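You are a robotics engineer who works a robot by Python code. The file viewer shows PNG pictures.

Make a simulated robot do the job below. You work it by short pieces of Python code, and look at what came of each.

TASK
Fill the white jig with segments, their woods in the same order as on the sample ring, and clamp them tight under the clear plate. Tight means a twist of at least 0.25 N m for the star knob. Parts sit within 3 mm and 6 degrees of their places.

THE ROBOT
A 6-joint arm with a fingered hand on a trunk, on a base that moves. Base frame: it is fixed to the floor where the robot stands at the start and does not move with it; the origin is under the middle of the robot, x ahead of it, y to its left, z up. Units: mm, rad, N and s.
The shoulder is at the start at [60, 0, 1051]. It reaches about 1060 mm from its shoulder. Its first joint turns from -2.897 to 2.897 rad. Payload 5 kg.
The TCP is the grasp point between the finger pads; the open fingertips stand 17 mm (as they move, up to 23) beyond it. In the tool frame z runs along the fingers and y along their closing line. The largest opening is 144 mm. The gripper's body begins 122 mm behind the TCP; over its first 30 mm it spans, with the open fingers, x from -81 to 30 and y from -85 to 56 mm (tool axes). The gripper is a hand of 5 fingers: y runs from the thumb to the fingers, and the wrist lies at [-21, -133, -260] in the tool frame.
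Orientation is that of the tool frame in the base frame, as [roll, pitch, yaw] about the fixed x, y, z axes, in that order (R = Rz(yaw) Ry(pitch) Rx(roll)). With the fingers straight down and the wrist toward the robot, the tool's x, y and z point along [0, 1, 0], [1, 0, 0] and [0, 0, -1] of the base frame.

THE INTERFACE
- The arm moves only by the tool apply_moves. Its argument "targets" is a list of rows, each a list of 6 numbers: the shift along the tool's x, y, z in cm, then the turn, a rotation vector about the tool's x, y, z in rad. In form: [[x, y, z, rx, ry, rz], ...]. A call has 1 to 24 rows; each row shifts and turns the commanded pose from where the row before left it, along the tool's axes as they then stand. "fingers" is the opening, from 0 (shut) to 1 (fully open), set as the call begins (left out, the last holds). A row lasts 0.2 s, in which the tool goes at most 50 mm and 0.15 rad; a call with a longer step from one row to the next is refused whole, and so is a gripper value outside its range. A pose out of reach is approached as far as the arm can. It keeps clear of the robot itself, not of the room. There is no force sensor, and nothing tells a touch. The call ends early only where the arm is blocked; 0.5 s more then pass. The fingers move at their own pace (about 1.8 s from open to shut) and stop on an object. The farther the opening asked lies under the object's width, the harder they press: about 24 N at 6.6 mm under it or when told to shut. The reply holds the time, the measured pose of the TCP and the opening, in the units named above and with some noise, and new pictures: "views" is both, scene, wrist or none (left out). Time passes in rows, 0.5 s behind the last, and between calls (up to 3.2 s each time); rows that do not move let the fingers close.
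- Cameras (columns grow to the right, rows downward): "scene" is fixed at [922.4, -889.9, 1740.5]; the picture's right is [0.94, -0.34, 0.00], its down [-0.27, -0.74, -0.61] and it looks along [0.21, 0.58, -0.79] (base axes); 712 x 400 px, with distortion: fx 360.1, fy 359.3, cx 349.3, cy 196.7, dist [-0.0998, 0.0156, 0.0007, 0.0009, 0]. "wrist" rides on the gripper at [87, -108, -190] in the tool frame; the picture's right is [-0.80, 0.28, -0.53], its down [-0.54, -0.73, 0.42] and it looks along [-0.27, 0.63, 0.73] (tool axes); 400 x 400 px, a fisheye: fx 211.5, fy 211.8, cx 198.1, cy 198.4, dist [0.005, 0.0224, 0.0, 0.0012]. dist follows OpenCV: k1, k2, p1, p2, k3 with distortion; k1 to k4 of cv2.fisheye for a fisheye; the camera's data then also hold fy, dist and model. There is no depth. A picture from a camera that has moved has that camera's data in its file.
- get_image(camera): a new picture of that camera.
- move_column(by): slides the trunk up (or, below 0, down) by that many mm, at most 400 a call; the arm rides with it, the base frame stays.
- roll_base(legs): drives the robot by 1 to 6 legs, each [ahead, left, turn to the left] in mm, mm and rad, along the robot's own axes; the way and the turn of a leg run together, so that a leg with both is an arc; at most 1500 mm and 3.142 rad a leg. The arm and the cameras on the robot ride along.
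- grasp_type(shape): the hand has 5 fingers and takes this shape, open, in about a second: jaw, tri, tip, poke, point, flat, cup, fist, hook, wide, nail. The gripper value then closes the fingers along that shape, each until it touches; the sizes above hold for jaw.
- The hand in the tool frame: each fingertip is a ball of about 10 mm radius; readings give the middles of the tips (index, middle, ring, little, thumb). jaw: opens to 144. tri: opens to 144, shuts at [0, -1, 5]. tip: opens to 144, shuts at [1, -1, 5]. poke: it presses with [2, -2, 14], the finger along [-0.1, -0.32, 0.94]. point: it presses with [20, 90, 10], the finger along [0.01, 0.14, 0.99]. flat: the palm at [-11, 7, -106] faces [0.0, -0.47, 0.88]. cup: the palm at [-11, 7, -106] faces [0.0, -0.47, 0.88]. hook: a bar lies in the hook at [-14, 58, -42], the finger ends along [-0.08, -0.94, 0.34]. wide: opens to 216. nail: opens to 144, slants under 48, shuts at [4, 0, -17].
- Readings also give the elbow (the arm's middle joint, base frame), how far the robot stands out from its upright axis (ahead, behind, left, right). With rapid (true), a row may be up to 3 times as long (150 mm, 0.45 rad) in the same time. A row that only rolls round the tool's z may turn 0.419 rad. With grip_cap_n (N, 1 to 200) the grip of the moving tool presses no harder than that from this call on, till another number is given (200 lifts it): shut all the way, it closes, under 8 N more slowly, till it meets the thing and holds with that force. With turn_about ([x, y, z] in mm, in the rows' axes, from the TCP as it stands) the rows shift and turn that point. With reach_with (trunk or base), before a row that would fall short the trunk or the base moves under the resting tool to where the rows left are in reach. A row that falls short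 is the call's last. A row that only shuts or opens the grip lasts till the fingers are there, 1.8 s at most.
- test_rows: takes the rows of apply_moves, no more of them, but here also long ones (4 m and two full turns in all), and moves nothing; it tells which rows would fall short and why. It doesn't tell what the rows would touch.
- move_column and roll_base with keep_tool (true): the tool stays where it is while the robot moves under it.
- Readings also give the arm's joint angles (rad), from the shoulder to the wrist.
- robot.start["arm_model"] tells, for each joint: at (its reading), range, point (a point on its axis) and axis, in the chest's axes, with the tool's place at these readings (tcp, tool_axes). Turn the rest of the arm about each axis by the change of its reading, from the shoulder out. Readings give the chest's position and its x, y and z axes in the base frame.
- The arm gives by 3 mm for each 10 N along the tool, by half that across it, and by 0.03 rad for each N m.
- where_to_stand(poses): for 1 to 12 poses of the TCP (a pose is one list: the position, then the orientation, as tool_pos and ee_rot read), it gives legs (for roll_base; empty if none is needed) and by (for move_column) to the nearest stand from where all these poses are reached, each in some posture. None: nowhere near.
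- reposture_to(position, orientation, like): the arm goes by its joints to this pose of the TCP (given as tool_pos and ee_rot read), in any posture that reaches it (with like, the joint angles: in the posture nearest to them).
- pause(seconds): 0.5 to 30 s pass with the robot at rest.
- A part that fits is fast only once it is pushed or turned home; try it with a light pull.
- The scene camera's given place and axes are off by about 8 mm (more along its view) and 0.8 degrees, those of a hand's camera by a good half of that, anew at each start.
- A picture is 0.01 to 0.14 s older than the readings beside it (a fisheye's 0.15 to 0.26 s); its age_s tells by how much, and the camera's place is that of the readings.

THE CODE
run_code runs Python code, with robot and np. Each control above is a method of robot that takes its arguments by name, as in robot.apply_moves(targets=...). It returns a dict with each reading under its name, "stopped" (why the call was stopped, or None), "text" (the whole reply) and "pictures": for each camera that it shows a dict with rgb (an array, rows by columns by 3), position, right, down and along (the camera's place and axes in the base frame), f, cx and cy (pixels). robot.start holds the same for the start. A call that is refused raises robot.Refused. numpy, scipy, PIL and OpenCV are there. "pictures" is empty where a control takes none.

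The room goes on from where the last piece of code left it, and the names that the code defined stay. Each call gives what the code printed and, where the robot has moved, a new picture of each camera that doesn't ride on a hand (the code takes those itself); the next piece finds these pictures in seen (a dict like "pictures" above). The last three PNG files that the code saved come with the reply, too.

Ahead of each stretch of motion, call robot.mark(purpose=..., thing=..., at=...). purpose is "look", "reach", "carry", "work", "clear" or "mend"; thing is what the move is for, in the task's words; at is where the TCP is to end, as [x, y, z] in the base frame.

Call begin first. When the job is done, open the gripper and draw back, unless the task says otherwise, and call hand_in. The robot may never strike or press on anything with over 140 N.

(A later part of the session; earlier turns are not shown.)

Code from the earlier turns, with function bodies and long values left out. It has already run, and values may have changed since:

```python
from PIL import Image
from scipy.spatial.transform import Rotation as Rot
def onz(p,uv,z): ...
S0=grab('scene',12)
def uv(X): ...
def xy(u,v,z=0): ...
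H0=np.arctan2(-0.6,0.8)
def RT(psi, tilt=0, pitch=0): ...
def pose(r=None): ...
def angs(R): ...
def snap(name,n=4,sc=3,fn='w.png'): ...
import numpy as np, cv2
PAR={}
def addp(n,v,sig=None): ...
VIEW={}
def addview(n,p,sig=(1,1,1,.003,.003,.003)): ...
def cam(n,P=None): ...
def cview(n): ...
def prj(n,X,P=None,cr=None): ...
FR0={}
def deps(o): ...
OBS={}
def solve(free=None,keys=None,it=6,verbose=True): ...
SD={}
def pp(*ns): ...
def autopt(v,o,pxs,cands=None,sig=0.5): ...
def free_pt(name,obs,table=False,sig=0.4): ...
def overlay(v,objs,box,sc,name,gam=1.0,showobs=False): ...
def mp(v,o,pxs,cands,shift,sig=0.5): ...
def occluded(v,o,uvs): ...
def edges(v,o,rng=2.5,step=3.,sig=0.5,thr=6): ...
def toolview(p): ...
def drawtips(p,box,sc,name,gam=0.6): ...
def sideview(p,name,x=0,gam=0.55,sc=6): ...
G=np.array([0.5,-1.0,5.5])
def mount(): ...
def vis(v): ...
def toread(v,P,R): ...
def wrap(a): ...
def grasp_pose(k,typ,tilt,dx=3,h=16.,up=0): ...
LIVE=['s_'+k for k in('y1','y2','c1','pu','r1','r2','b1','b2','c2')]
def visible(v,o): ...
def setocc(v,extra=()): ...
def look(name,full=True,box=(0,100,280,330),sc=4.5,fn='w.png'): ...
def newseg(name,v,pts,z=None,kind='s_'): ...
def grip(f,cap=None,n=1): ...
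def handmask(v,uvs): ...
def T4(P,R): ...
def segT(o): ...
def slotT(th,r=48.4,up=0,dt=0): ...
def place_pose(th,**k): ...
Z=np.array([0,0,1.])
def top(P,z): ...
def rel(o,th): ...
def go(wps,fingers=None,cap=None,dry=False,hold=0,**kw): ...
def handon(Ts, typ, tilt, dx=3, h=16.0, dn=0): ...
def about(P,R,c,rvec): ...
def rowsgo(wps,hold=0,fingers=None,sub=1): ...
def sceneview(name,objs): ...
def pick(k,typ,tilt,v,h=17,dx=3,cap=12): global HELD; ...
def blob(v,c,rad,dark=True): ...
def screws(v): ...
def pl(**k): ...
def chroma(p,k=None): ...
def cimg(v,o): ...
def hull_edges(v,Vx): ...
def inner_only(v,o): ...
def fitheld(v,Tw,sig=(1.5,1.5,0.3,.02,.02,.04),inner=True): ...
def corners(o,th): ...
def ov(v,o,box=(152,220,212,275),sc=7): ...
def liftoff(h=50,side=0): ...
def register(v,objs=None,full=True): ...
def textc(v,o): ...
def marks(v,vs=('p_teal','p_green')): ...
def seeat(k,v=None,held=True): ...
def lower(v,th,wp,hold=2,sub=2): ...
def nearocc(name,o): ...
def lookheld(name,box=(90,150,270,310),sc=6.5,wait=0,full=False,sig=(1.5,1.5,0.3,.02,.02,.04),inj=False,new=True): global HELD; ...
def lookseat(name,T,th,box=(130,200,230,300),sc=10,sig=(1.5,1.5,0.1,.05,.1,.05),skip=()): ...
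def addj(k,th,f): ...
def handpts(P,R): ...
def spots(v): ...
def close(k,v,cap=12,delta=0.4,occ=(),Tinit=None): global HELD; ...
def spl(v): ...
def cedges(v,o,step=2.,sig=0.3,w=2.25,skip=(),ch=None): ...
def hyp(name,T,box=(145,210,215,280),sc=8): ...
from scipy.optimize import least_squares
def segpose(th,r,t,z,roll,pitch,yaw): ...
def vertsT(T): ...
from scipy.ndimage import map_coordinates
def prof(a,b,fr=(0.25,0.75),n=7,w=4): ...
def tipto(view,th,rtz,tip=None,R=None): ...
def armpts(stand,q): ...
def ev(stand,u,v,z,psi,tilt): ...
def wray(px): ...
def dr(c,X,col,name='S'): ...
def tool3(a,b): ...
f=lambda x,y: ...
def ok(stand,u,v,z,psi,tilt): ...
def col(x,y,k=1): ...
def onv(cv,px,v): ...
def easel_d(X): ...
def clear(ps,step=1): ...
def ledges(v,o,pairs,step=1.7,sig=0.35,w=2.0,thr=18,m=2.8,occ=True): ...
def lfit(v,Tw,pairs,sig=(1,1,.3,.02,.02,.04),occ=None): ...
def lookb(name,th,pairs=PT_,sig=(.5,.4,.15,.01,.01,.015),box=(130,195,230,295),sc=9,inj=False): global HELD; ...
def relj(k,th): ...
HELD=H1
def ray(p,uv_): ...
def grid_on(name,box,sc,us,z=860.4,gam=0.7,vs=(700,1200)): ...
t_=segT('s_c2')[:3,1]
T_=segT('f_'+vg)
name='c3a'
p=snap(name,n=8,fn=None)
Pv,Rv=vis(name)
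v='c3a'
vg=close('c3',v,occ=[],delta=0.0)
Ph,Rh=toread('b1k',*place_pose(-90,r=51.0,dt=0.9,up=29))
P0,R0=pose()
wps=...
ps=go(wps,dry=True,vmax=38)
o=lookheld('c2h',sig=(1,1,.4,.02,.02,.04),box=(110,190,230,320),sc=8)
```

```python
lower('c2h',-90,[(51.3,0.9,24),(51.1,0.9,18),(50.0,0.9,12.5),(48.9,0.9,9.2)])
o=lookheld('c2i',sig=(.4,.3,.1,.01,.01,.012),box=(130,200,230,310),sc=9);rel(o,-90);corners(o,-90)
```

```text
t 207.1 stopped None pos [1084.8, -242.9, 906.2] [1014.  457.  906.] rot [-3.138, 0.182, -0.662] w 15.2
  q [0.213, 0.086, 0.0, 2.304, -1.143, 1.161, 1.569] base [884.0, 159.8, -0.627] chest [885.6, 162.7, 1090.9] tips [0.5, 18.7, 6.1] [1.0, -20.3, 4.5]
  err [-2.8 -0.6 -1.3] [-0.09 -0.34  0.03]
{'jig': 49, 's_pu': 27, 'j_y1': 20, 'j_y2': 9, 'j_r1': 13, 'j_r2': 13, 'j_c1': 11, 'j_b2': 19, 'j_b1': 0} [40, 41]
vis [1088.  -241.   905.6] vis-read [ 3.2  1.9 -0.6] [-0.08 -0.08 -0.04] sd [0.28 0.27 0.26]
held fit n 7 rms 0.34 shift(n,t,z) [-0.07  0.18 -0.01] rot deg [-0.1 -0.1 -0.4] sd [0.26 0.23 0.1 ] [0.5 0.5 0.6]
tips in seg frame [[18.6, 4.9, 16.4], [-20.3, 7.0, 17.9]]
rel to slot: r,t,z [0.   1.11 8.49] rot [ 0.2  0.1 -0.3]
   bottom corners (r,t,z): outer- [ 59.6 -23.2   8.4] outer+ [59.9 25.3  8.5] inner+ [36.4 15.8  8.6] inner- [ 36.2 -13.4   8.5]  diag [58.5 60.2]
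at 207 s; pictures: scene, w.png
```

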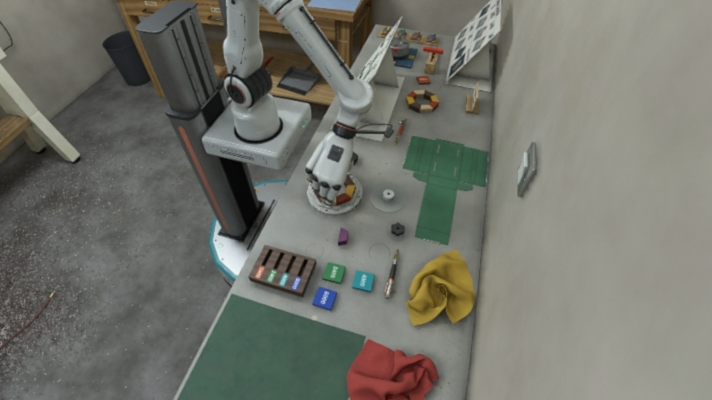

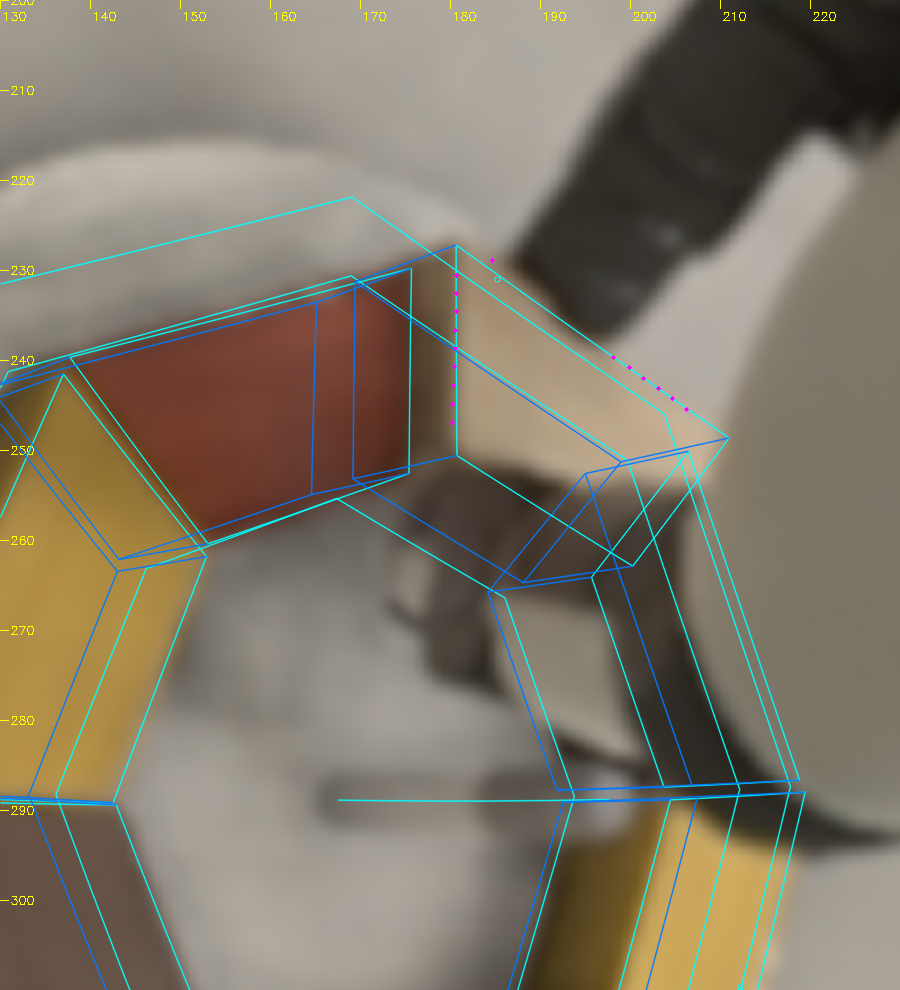

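```python
lower('c2i',-90,[(48.3,0.8,5.5),(48.5,0.8,1.2)])
o=lookheld('c2j',sig=(.4,.3,.1,.01,.01,.012),box=(130,200,230,310),sc=9,inj=True);rel(o,-90);corners(o,-90)
```

```text
t 208.4 stopped None pos [1083.8, -241.0, 901.3] [1012.  457.  901.] rot [-3.14, 0.188, -0.656] w 15.0
  q [0.211, 0.099, 0.0, 2.306, -1.15, 1.152, 1.581] base [884.0, 159.8, -0.627] chest [885.0, 162.3, 1090.2] tips [0.6, 19.8, 5.9] [0.5, -21.3, 3.9]
  err [-0.6  2.1  2.4] [0.12 0.09 0.04]
{'jig': 50, 's_pu': 29, 'j_y1': 20, 'j_y2': 9, 'j_r1': 13, 'j_r2': 11, 'j_c1': 11, 'j_b2': 20, 'j_b1': 0} [40, 41]
vis [1087.3 -240.3  900. ] vis-read [ 3.5  0.7 -1.3] [-0.07 -0.06 -0.08] sd [0.26 0.26 0.26]
held fit n 7 rms 0.27 shift(n,t,z) [-0.52  0.16 -0.03] rot deg [ 0.3 -0.4 -0.7] sd [0.33 0.25 0.1 ] [0.5 0.6 0.6]
tips in seg frame [[20.3, 5.2, 16.5], [-20.8, 6.3, 18.7]]
rel to slot: r,t,z [-0.62  0.1   2.88] rot [ 0.1 -0.3 -0.7]
   bottom corners (r,t,z): outer- [ 58.8 -24.3   2.9] outer+ [59.4 24.2  3. ] inner+ [35.8 14.8  2.9] inner- [ 35.5 -14.3   2.8]  diag [58.8 59.1]
at 208 s; pictures: scene, w.png
```

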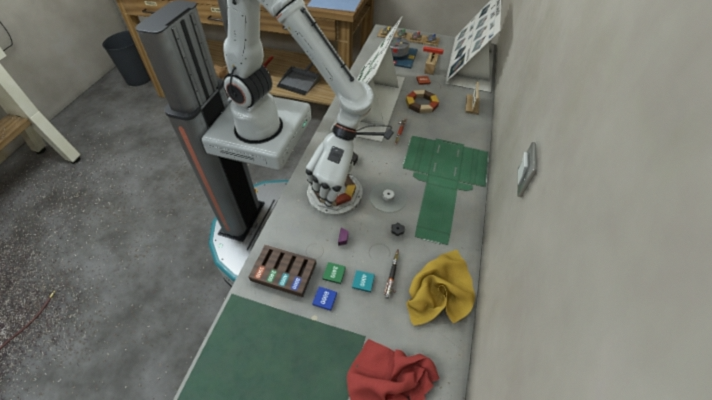

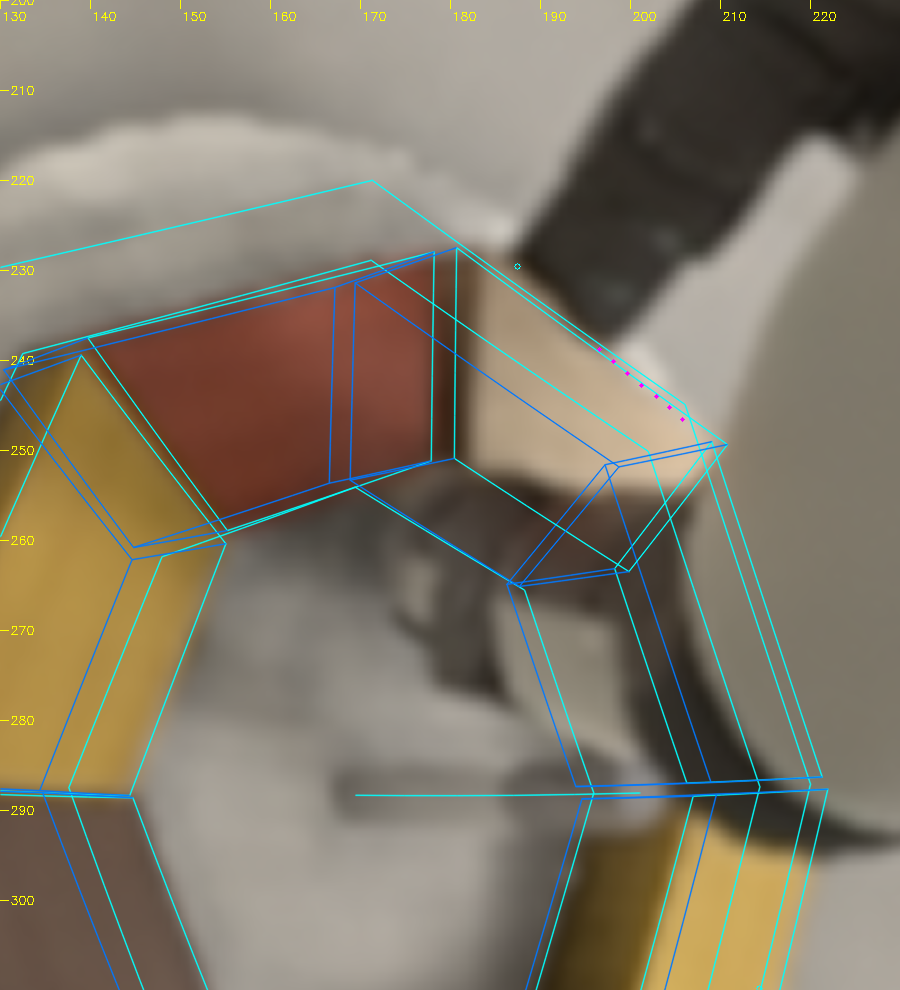

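```python
Hprev=np.linalg.inv(T4(*vis('c2i')))@segT('f_c2i')
p=snap('c2j2',n=10,fn=None);VIEW['c2j']['rgb']=p['rgb']
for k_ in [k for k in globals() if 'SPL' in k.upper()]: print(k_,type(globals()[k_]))
Tw=T4(*vis('c2j'))@Hprev
Tt=Tw.copy();Tt[:3,:3]=Tt[:3,:3]@Rot.from_rotvec([0.08,0,0]).as_matrix()
o,Hn=lfit('c2j',Tt,[(0,1),(1,2),(0,3)],(.6,.8,1.2,.08,.02,.015),occ=[]);rel(o,-90);corners(o,-90)
print('tips',[(np.linalg.inv(Hn)@np.r_[t,1])[:3].round(1).tolist() for t in np.array(p['r']['fingertips'])[[0,4]]])
a=p['rgb'].astype(np.float32)[215:275,160:220];c=cv2.resize(a,None,fx=11,fy=11,interpolation=cv2.INTER_LANCZOS4);c=(255*(np.clip(c,0,255)/255)**0.7).astype(np.uint8)
a=VIEW['c2i']['rgb'].astype(np.float32)[215:275,160:220];c2=cv2.resize(a,None,fx=11,fy=11,interpolation=cv2.INTER_LANCZOS4);c2=(255*(np.clip(c2,0,255)/255)**0.7).astype(np.uint8)
Image.fromarray(np.hstack([c2,c,ov('c2j',o,(160,215,220,275),11)])).save('h.png')
ims=[robot.get_image(camera='scene')['pictures']['scene']['rgb'].astype(np.float32) for i in range(8)]
img=np.mean(ims,0);box=(300,165,370,220);sc=14
c=cv2.resize(img[box[1]:box[3],box[0]:box[2]],None,fx=sc,fy=sc,interpolation=cv2.INTER_LANCZOS4);c=np.ascontiguousarray((255*(np.clip(c,0,255)/255)**0.7).astype(np.uint8));Image.fromarray(c).save('c.png')
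```

```text
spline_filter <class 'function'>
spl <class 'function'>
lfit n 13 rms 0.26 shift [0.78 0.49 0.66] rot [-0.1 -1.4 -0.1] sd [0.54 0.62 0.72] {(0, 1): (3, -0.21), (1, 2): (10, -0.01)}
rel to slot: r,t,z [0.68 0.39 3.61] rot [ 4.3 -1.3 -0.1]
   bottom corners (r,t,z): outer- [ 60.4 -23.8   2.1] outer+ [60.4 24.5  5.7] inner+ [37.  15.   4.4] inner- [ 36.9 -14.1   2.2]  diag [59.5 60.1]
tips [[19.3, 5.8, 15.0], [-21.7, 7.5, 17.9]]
at 208 s; pictures: h.png, c.png
```

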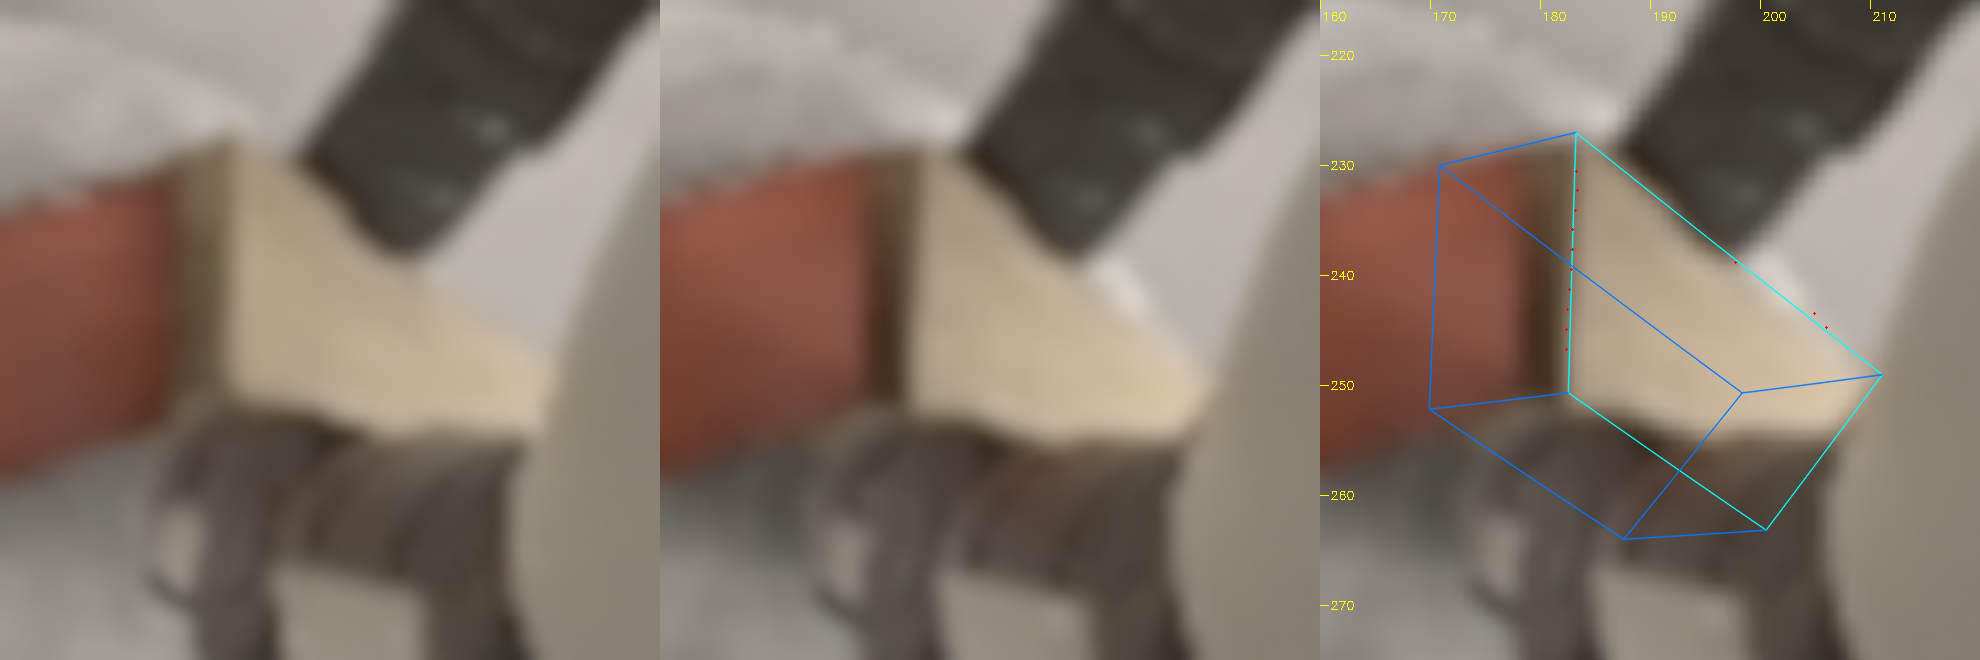

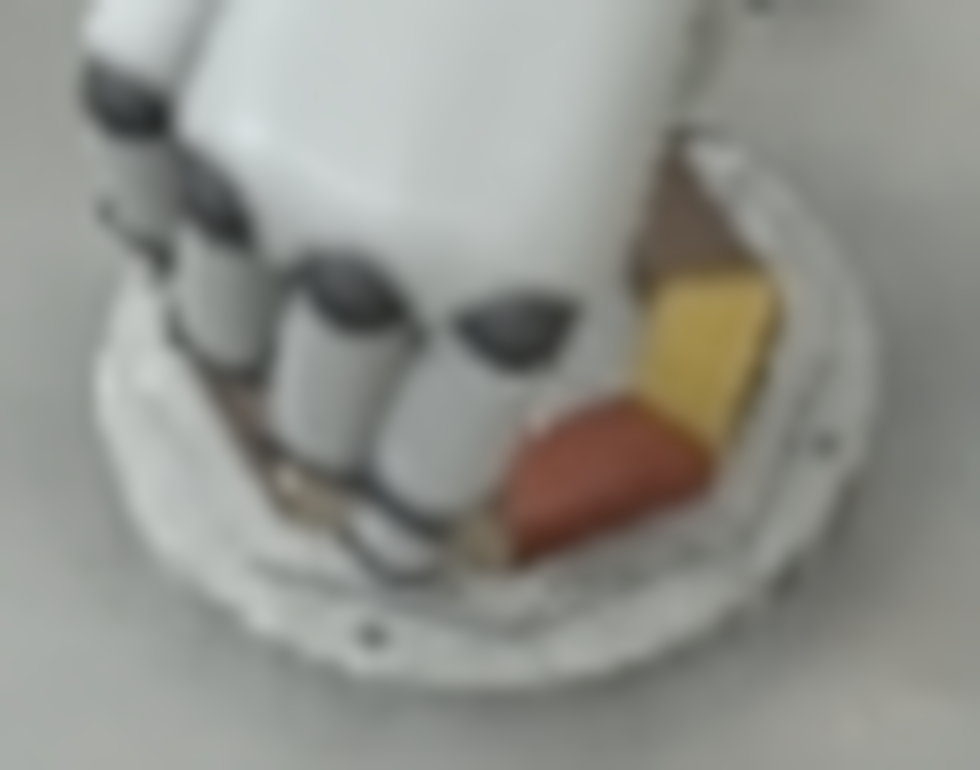

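```python
Tt=segpose(-90,48.7,0.4,3.4,8.0,-0.5,-0.3)
o,HELD=lfit('c2j',Tt,[(0,1),(1,2),(0,3)],(.5,.7,.2,.01,.015,.012),occ=[]);rel(o,-90);corners(o,-90)
robot.mark(purpose='mend',thing='second cream segment',at=[float(a) for a in place_pose(-90)[0]])
w=[]
Tn=segT(o);Te=slotT(-90,r=47.9,dt=0.6,up=8.3)
for s,fr in[(0.35,0.3),(0.7,0.7),(1,1)]:
    T_=Tn.copy();T_[:3,3]=Tn[:3,3]+s*(Te[:3,3]-Tn[:3,3])+(1.0*Z if s<1 else 0);T_[:3,:3]=Rot.from_rotvec(fr*Rot.from_matrix(Te[:3,:3]@Tn[:3,:3].T).as_rotvec()).as_matrix()@Tn[:3,:3]
    Tq=T_@np.linalg.inv(HELD);w.append(toread('c2j',Tq[:3,3],Tq[:3,:3]))
print([(uv(a),angs(b)) for a,b in w])
rowsgo(w,hold=2)
o=lookb('c2k',-90,[(0,1),(1,2),(0,3),(1,5)],(.6,.6,.7,.04,.015,.015),box=(130,200,230,310))
```

```text
lfit n 14 rms 0.54 shift [-0.1   0.95 -0.24] rot [-1.6 -0.9  0.2] sd [0.35 0.44 0.19] {(0, 1): (4, -0.41), (1, 2): (10, -0.06)}
rel to slot: r,t,z [0.6  1.38 3.29] rot [ 6.4 -1.4 -0.1]
   bottom corners (r,t,z): outer- [ 60.3 -22.8   0.9] outer+ [60.3 25.4  6.3] inner+ [36.9 15.9  4.6] inner- [ 36.9 -13.1   1.4]  diag [58.7 60.6]
[(array([1012.,  458.,  904.]), (np.float64(-90.7), np.float64(12.71), np.float64(0.45))), (array([1013.,  458.,  905.]), (np.float64(-90.68), np.float64(15.3), np.float64(0.94))), (array([1013.,  458.,  906.]), (np.float64(-90.67), np.float64(17.24), np.float64(1.3)))]
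t 209.7 stopped None pos [1086.3, -243.7, 903.5] [1015.  457.  904.] rot [-3.119, 0.297, -0.651] w 15.0
  q [0.211, 0.171, 0.0, 2.211, -1.129, 1.265, 1.431] base [884.0, 159.7, -0.627] chest [886.5, 163.0, 1089.1] tips [0.6, 19.8, 5.9] [1.3, -20.0, 4.5]
  err [ 1.  -1.9 -2.1] [-0.19 -0.13 -0.14]
{'jig': 44, 's_pu': 29, 'j_y1': 18, 'j_y2': 12, 'j_r1': 13, 'j_r2': 10, 'j_c1': 9, 'j_b2': 18, 'j_b1': 1} [40, 41]
vis [1088.7 -241.9  901.7] vis-read [ 2.4  1.8 -1.8] [-0.05 -0.02 -0.03] sd [0.24 0.28 0.28]
lfit n 18 rms 0.43 shift [-0.44  0.34 -0.74] rot [-0.3 -0.2 -0.2] sd [0.49 0.45 0.5 ] {(0, 1): (8, -0.19), (1, 2): (10, -0.02)}
rel to slot: r,t,z [0.17 1.49 4.94] rot [-0.1 -0.2 -0.3]
   bottom corners (r,t,z): outer- [ 59.8 -22.8   5. ] outer+ [60.  25.7  5. ] inner+ [36.5 16.1  4.9] inner- [ 36.4 -13.    4.9]  diag [58.4 60.6]
at 210 s; pictures: scene, w.png
```

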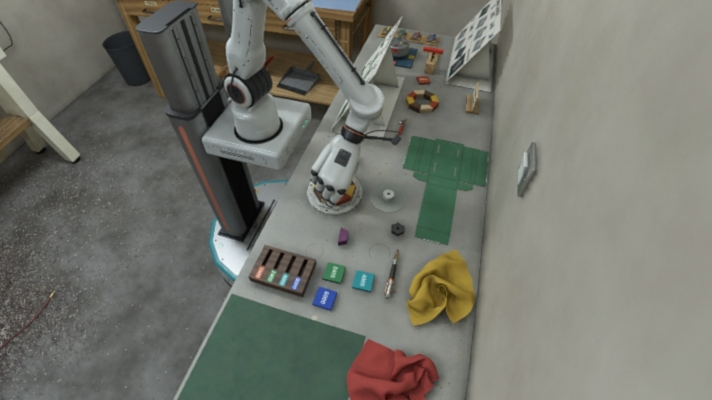

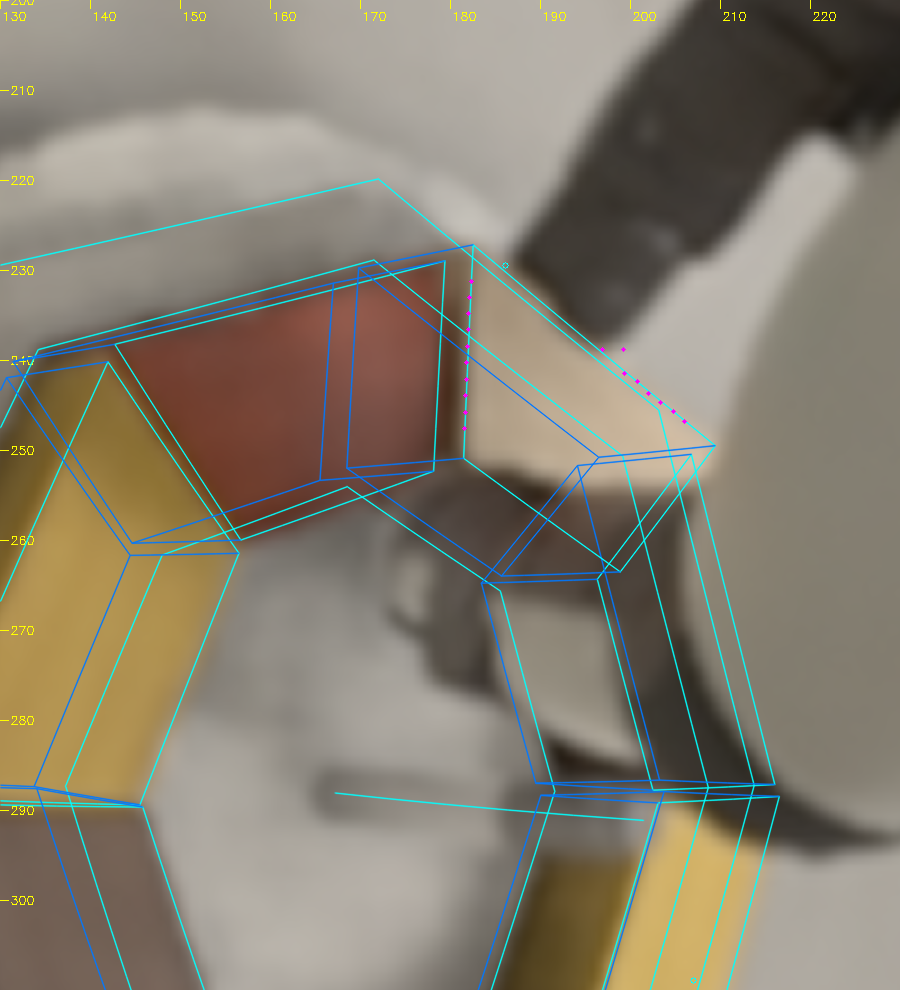

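```python
lower('c2k',-90,[(48.1,0.9,3.5),(48.2,0.9,1.0)])
o=lookb('c2l',-90,[(0,1),(1,2),(0,3),(1,5)],(.4,.4,.4,.03,.015,.015),box=(130,200,230,310))
```

```text
t 210.9 stopped None pos [1086.4, -242.5, 900.6] [1015.  458.  901.] rot [-3.122, 0.298, -0.644] w 15.0
  q [0.209, 0.175, 0.0, 2.215, -1.134, 1.257, 1.438] base [883.9, 159.8, -0.627] chest [886.3, 163.3, 1089.1] tips [0.6, 19.8, 5.9] [1.4, -20.6, 4.8]
  err [0.7 0.9 1. ] [-0.25  0.35  0.14]
{'jig': 50, 's_pu': 29, 'j_y1': 20, 'j_y2': 11, 'j_r1': 13, 'j_r2': 8, 'j_c1': 8, 'j_b2': 18, 'j_b1': 0} [40, 41]
vis [1088.9 -241.8  899.8] vis-read [ 2.5  0.7 -0.8] [-0.05 -0.03 -0.01] sd [0.23 0.28 0.28]
lfit n 8 rms 0.65 shift [0.01 0.   0.  ] rot [ 0.1 -0.  -0.1] sd [0.38 0.35 0.37] {(0, 1): (8, -0.02)}
rel to slot: r,t,z [0.11 1.49 3.09] rot [-0.1 -0.4  0.1]
   bottom corners (r,t,z): outer- [ 59.9 -22.7   3.2] outer+ [59.8 25.8  3.1] inner+ [36.4 16.   3. ] inner- [ 36.4 -13.1   3. ]  diag [58.4 60.5]
at 211 s; pictures: scene, w.png
```

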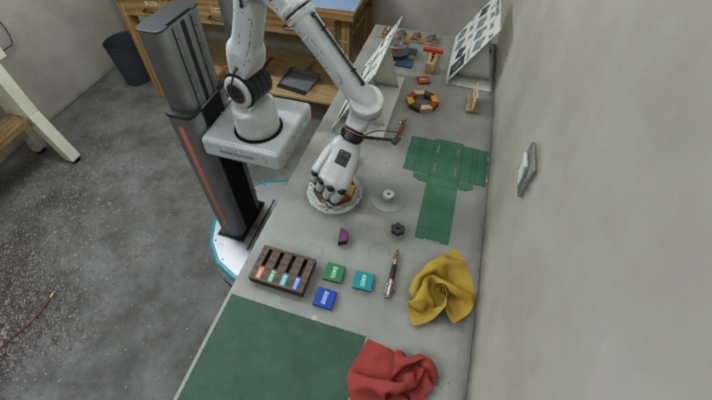

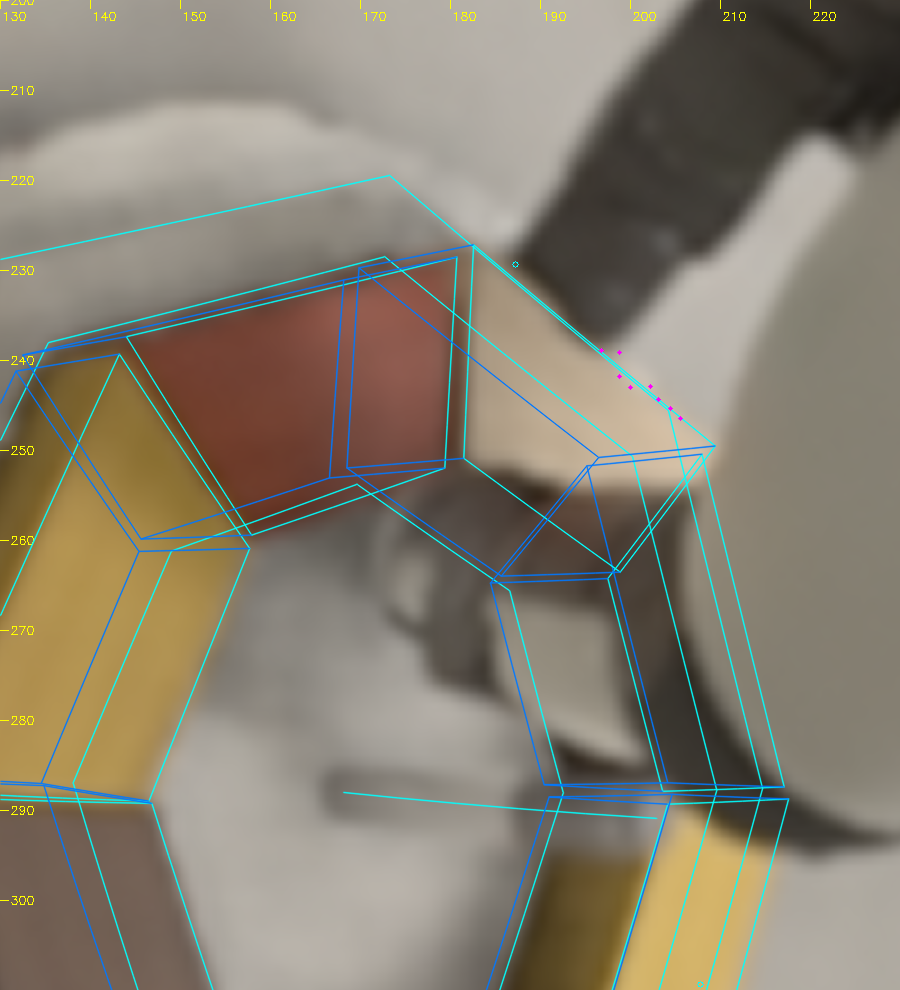

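```python
P0,R0=pose()
robot.mark(purpose='clear',thing='second cream segment',at=[float(a) for a in P0+52*Z])
rowsgo([(P0+1.0*Z,R0)],fingers=0.215,hold=2)
Hs=HELD.copy()
p=snap('c2m',n=8,fn=None);p['held']=True;addview('c2m',p,(1.5,1.5,1.2,.002,.002,.002))
FR0['f_c2s']=slotT(-90)[:3,:3];addp('f_c2s',np.r_[slotT(-90,r=48.1,dt=1.0)[:3,3],0,0,0])
register('c2m',full=False)
a=p['rgb'].astype(np.float32)[215:275,160:220];c=cv2.resize(a,None,fx=11,fy=11,interpolation=cv2.INTER_LANCZOS4);c=(255*(np.clip(c,0,255)/255)**0.7).astype(np.uint8)
Image.fromarray(np.hstack([c,ov('c2m','f_c2s',(160,215,220,275),11)])).save('h.png')
```

```text
t 212.0 stopped None pos [1085.5, -242.1, 901.7] [1014.  458.  902.] rot [-3.119, 0.3, -0.643] w 32.5
  q [0.211, 0.175, 0.0, 2.215, -1.133, 1.253, 1.436] base [884.0, 159.7, -0.627] chest [886.5, 163.0, 1089.0] tips [-0.4, 26.9, 6.0] [-0.1, -28.0, 3.9]
  err [-0.9  0.4  0.1] [ 0.2  -0.01  0.01]
{'jig': 54, 's_pu': 29, 'j_y1': 19, 'j_y2': 11, 'j_r1': 13, 'j_r2': 21, 'j_c1': 8, 'j_b2': 18, 'j_b1': 1}
vis-read [ 3.6 -0.1 -2. ] [-0.2  -0.06 -0.01] sd [0.23 0.28 0.27]
at 212 s; pictures: scene, h.png
```

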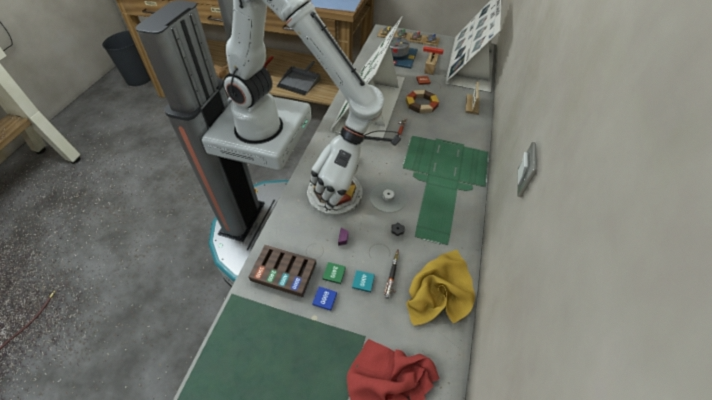

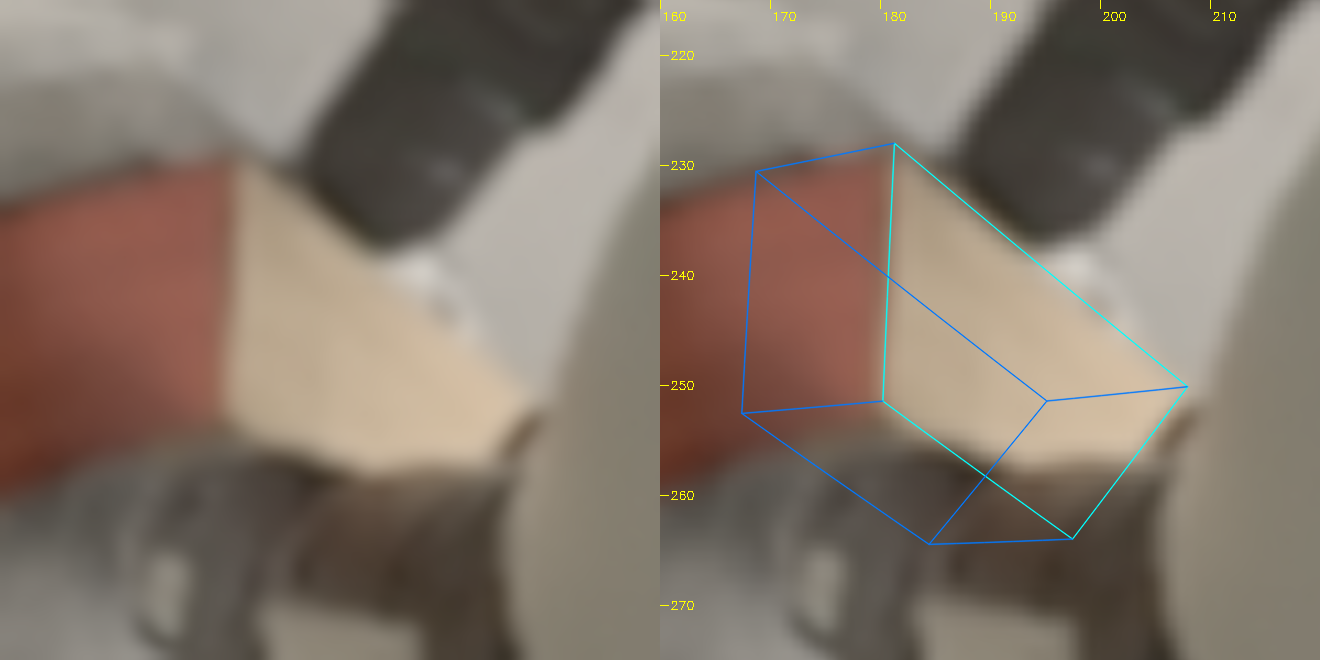

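```python
addj('c2',-90,'f_c2s')
def circ(c,r,a): return np.c_[c[0]+r*np.cos(a),c[1]+r*np.sin(a),np.full(len(a),c[2])]
def cedge(v,c,r,w=2.0,thr=12,n=60,arange=None,pol=0):
    C=spl(v);a=np.linspace(0,2*np.pi,n,endpoint=False) if arange is None else arange;u=prj(v,circ(c,r,a));u2=prj(v,circ(c,r,a+0.01));cen=prj(v,np.array(c)[None])[0]
    s=np.arange(-w-0.75,w+0.76,0.25);out=[]
    for k in range(len(a)):
        d=u2[k]-u[k];d/=np.linalg.norm(d);nn=np.array([-d[1],d[0]]);nn*=np.sign((u[k]-cen)@nn);cc=u[k].copy();good=True
        if not(5<cc[0]<395 and 5<cc[1]<395): continue
        for it in range(5):
            Gd=cc+s[:,None]*nn;pr=np.stack([map_coordinates(Ck,[Gd[:,1],Gd[:,0]],order=3,prefilter=False,mode='nearest') for Ck in C],1)
            ci=pr[:4].mean(0);co=pr[-4:].mean(0);dv=ci-co;mg=np.linalg.norm(dv)
            if mg<thr or pol*dv.sum()<0: good=False;break
            f=(pr-co)@dv/mg**2;of=np.trapezoid(f[3:-3],s[3:-3])-w;cc=cc+np.clip(1.3*of,-1.5,1.5)*nn
        if good and abs(of)<0.2 and f.max()<1.25 and f.min()>-0.25 and np.linalg.norm(cc-u[k])<4: out.append((a[k],cc,nn))
    return out
def cres(v,c,r,obs):
    if not obs: return np.zeros(0)
    a=np.array([o[0] for o in obs]);return ((prj(v,circ(c,r,a))-np.array([o[1] for o in obs]))*np.array([o[2] for o in obs])).sum(1)
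PV=['c1a',[k for k in VIEW if k.startswith('c1_g')][0],'mid1','mid2','b2j','b1a']
x=np.r_[PAR['p_hub'],15.5]
for it in range(4):
    ob={v:cedge(v,x[:3],x[3],pol=1) for v in PV}
    s=least_squares(lambda x:np.concatenate([cres(v,x[:3],x[3],ob[v]) for v in PV]),x,loss='soft_l1',f_scale=0.4);x=s.x
print('hub top',x.round(2),[(v,len(ob[v]),cres(v,x[:3],x[3],ob[v]).std().round(2)) for v in PV]);HUB=x.copy()
y=np.r_[x[:3],3.6]
for it in range(3):
    ob={v:cedge(v,y[:3],y[3],pol=-1,n=24) for v in PV}
    s=least_squares(lambda x:np.concatenate([cres(v,x[:3],x[3],ob[v]) for v in PV]),y,loss='soft_l1',f_scale=0.4);y=s.x
print('hole',y.round(2),[len(ob[v]) for v in PV])
def cdraw(v,cs,box,sc,gam=0.7):
    a=VIEW[v]['rgb'][box[1]:box[3],box[0]:box[2]].astype(np.float32);a=cv2.resize(a,None,fx=sc,fy=sc,interpolation=cv2.INTER_CUBIC);a=np.ascontiguousarray((255*(np.clip(a,0,255)/255)**gam).astype(np.uint8))
    for (c,r),col_ in zip(cs,[(255,0,0),(0,255,0),(0,128,255),(255,255,0),(255,0,255),(0,255,255)]*3):
        for k in (prj(v,circ(c,r,np.linspace(0,2*np.pi,int(24+r*1.5),endpoint=False)))+.5-np.array(box[:2]))*sc: cv2.circle(a,tuple(np.int32(k)),1,col_,-1)
    return a
cs_=[(x[:3],x[3]),(y[:3],y[3]),(np.r_[x[:2],864.5],x[3]),(np.r_[x[:2],864.5],58),(np.r_[x[:2],860.4],58)]
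Image.fromarray(cdraw(PV[1],cs_,(30,100,220,245),7)).save('h.png')
```

```text
hub top [1260.67 -266.71  881.5    16.78] [('c1a', 60, np.float64(0.17)), ('c1_g59', 60, np.float64(0.25)), ('mid1', 60, np.float64(0.43)), ('mid2', 60, np.float64(0.38)), ('b2j', 41, np.float64(0.69)), ('b1a', 59, np.float64(0.29))]
hole [1260.8  -266.65  882.4     4.16] [24, 24, 24, 24, 21, 24]
at 212 s; pictures: h.png
```

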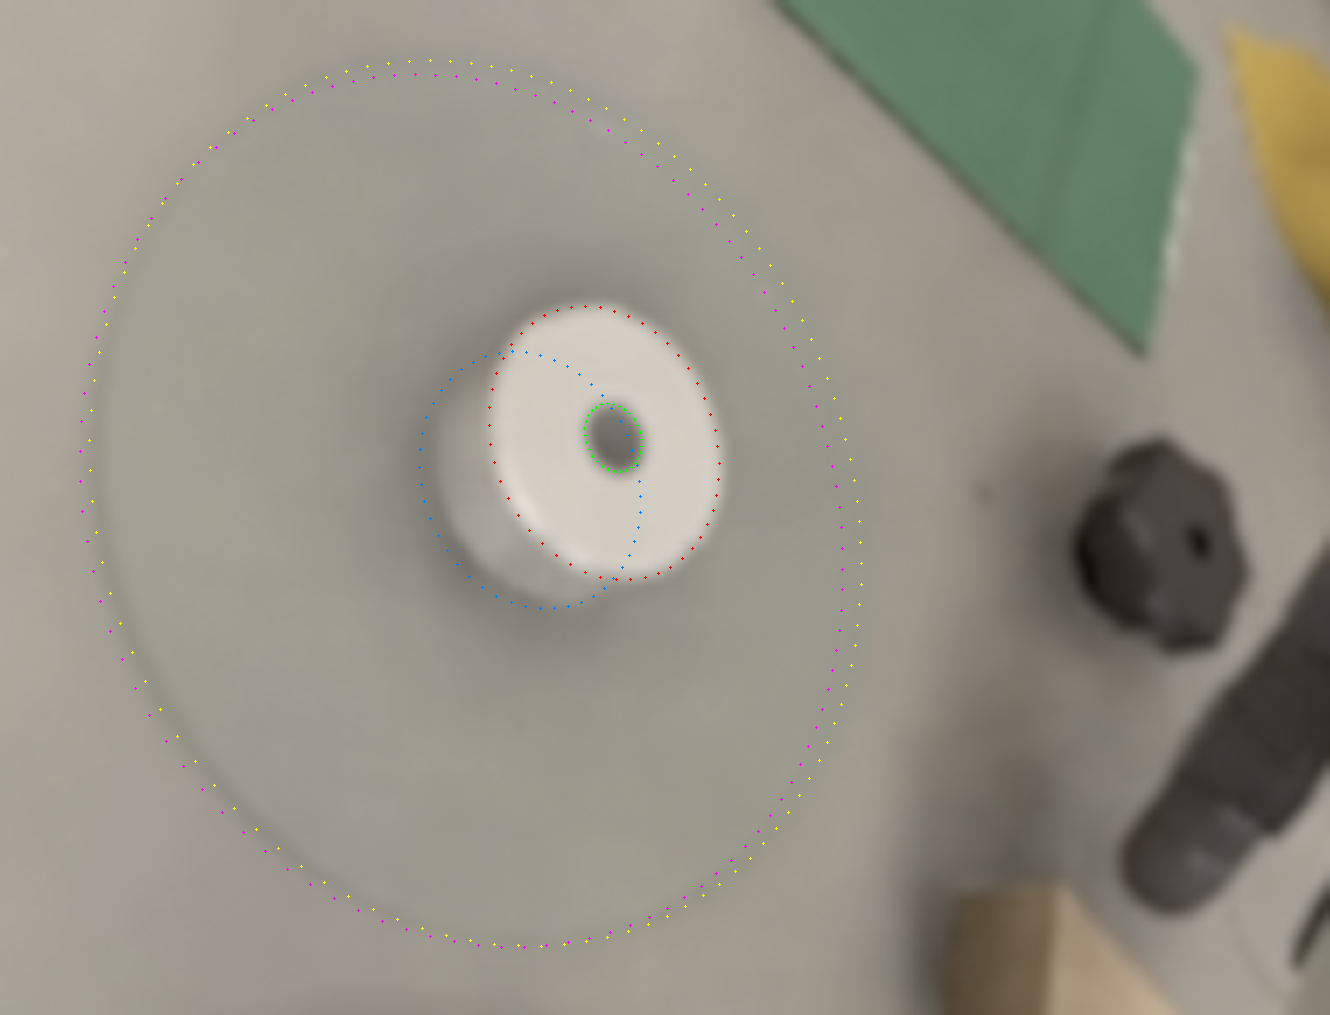

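```python
def tile(v,c,half,sc,gam=0.55,img=None):
    q=prj(v,np.array(c)[None])[0];x0,y0=int(q[0]-half),int(q[1]-half);a=(VIEW[v]['rgb'] if img is None else img)
    a=np.pad(a,((50,50),(50,50),(0,0)))[y0+50:y0+50+2*half,x0+50:x0+50+2*half].astype(np.float32)
    a=cv2.resize(a,None,fx=sc,fy=sc,interpolation=cv2.INTER_LANCZOS4);return np.ascontiguousarray((255*(np.clip(a,0,255)/255)**gam).astype(np.uint8)),np.array([x0,y0])
K0=PAR['p_knob']
vs=[v for v in VIEW if v!='S' and VIEW[v]['model']=='fisheye' and np.linalg.norm(prj(v,K0[None])[0]-200)<185 and np.linalg.norm(cam(v)[0]-K0)<340]
print([(v,int(np.linalg.norm(cam(v)[0]-K0)),prj(v,K0[None])[0].round(0).tolist()) for v in vs])
ims=[robot.get_image(camera='scene')['pictures']['scene']['rgb'].astype(np.float32) for i in range(10)];img=np.mean(ims,0)
t=[tile('c1a',K0-5*Z,25,10)[0],tile(PV[1],K0-5*Z,25,10)[0],tile('S',K0-5*Z,10,25,img=img)[0]]
t2=[tile(v,K0-5*Z,25,10)[0] for v in ['c2h','b1h','b2a']]
Image.fromarray(np.vstack([np.hstack(t),np.hstack(t2)])).save('h.png')
S0=np.r_[PAR['jig'][:2],905]
Image.fromarray(np.hstack([tile(v,S0,25,10,0.9)[0] for v in['c1h','b1h','c2h']])).save('c.png')
```

```text
[('r2p', 306, [183.0, 377.0]), ('r2q', 335, [161.0, 368.0]), ('c1a', 288, [186.0, 183.0]), ('c1_g59', 270, [201.0, 177.0]), ('c1_g60', 269, [202.0, 176.0]), ('c1_g61', 269, [202.0, 176.0]), ('c2h', 266, [39.0, 125.0]), ('c2i', 253, [45.0, 113.0]), ('c2j', 248, [46.0, 107.0]), ('c2k', 232, [50.0, 94.0]), ('c2l', 231, [52.0, 92.0]), ('c2m', 231, [53.0, 92.0])]
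Traceback (most recent call last):
  File "code147", line 10, in <module>
    t2=[tile(v,K0-5*Z,25,10)[0] for v in ['c2h','b1h','b2a']]
        ~~~~^^^^^^^^^^^^^^^^
  File "code147", line 4, in tile
    a=cv2.resize(a,None,fx=sc,fy=sc,interpolation=cv2.INTER_LANCZOS4);return np.ascontiguousarray((255*(np.clip(a,0,255)/255)**gam).astype(np.uint8)),np.array([x0,y0])
cv2.error: OpenCV(4.12.0) /io/opencv/modules/imgproc/src/resize.cpp:4208: error: (-215:Assertion failed) !ssize.empty() in function 'resize'
at 212 s; pictures: none, as the robot has not moved
```

```python
t2=[tile(v,K0-5*Z,25,10)[0] for v in ['c2h','c2m','r2p']]
Image.fromarray(np.vstack([np.hstack(t),np.hstack(t2)])).save('h.png')
S0=np.r_[PAR['jig'][:2],905]
Image.fromarray(np.hstack([tile(v,S0,25,10,0.9)[0] for v in['c1h','b1h','c2h']])).save('c.png')
```

```text
at 212 s; pictures: h.png, c.png
```

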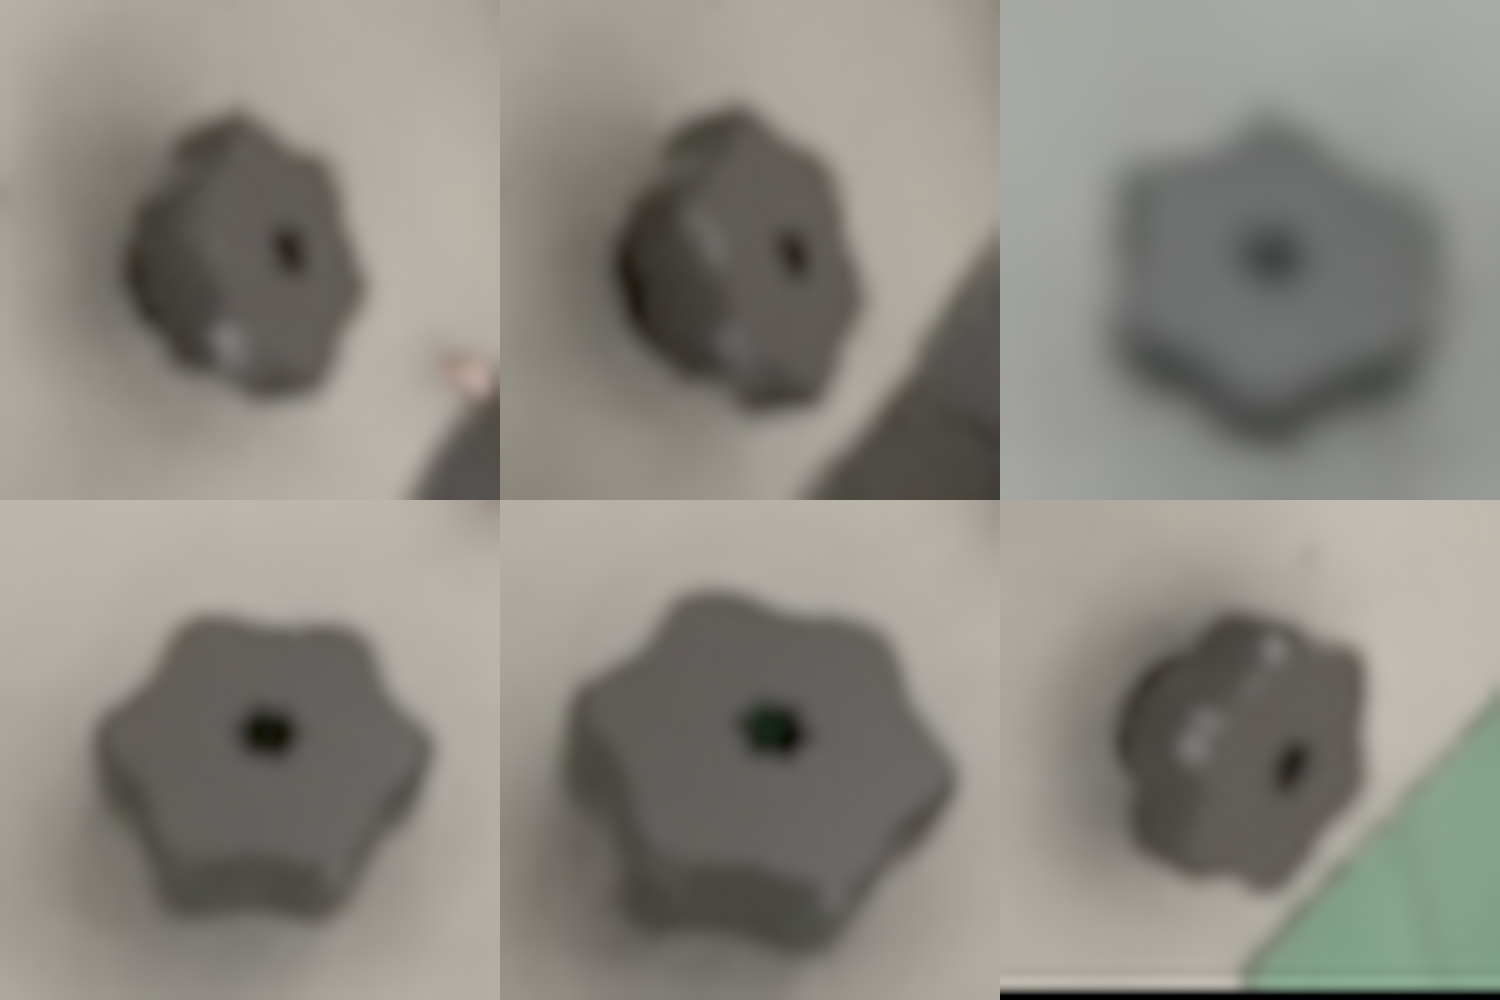

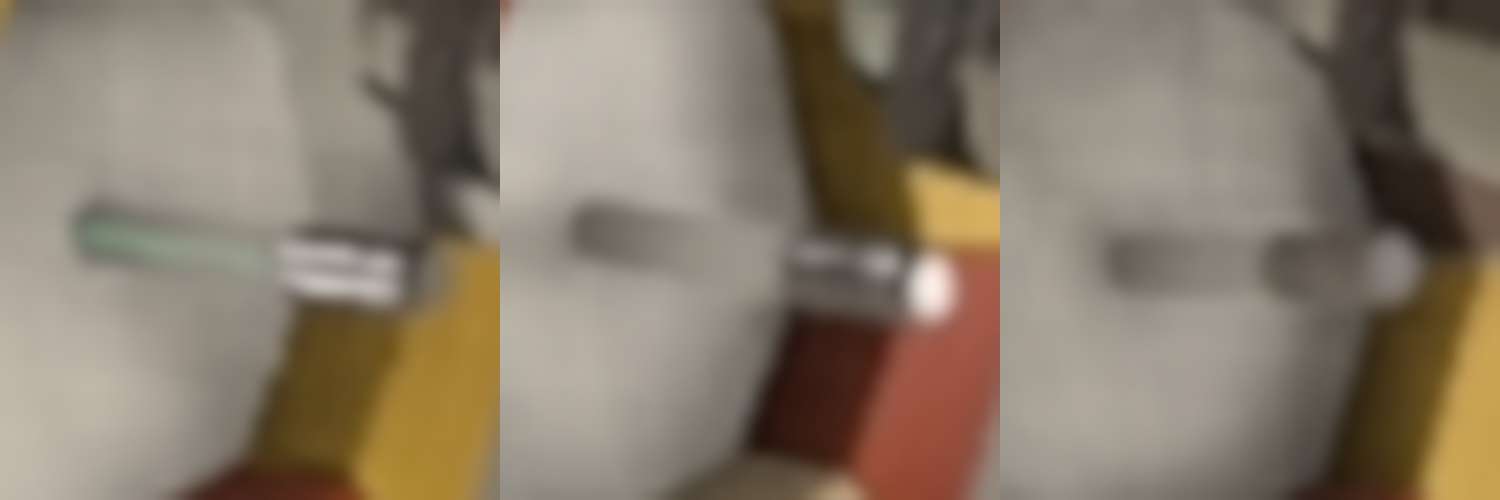

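```python
ob=[]
for v,(a,b) in zip(['c1h','b1h','c2h'],[(424,272),(430,289),(392,268)]):
    _,o0=tile(v,S0,25,10);ob.append((v,o0+np.array([a,b])/10-.5))
s=least_squares(lambda X:np.concatenate([prj(v,X[None])[0]-q for v,q in ob]),np.r_[PAR['jig'][:2],926]);print('stud top',s.x.round(2),s.fun.round(2),PAR['jig'],PAR['zt'],PAR['jd'].round(1));STUD=s.x.copy()
ob=[]
for v,(a,b) in zip(['c1a',PV[1],'c2h','c2m','r2p'],[(289,250),(292,251),(267,233),(272,231),(292,266)]):
    _,o0=tile(v,K0-5*Z,25,10);ob.append((v,o0+np.array([a,b])/10-.5))
s=least_squares(lambda X:np.concatenate([prj(v,X[None])[0]-q for v,q in ob]),K0);print('knob hole',s.x.round(2),s.fun.round(2));KN=s.x.copy()
def star(c,a0,r0,r1,dz=0,n=72):
    a=np.linspace(0,2*np.pi,n,endpoint=False);r=r0+r1*np.cos(6*(a-a0));return np.c_[c[0]+r*np.cos(a),c[1]+r*np.sin(a),np.full(n,c[2]+dz)]
_,o0=tile('c2m',K0-5*Z,25,10);cvv=cview('c2m')
for q in[(700-500,592-500),(880-500,630-500),(955-500,772-500),(835-500,895-500),(572-500,700-500),(790-500,617-500),(650-500,655-500),(915-500,700-500),(735-500,860-500)]:
    X=onz(cvv,o0+np.array(q)/10-.5,KN[2])[0]-KN;print(q,np.hypot(*X[:2]).round(1),np.degrees(np.arctan2(X[1],X[0])-H0).round(0))
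```

```text
stud top [1110.15 -197.1   927.42] [ 0.24 -0.05 -0.21 -0.34  0.04  0.25] [ 1.11027437e+03 -1.97822736e+02 -6.24419496e-01] [860.67259241] [34.9 61.1 70.9 78.  17.9 20.8 13.9 67.3 13.7]
knob hole [1237.37 -391.06  882.06] [ 0.05  0.13  0.05  0.15 -0.07  0.   -0.15 -0.    0.03  0.04]
(200, 92) 18.4 -17.0
(380, 130) 18.8 -80.0
(455, 272) 19.7 -139.0
(335, 395) 19.9 157.0
(72, 200) 20.0 44.0
(290, 117) 15.0 -49.0
(150, 155) 14.8 16.0
(415, 200) 16.5 -110.0
(235, 360) 16.1 125.0
at 212 s; pictures: none, as the robot has not moved
```

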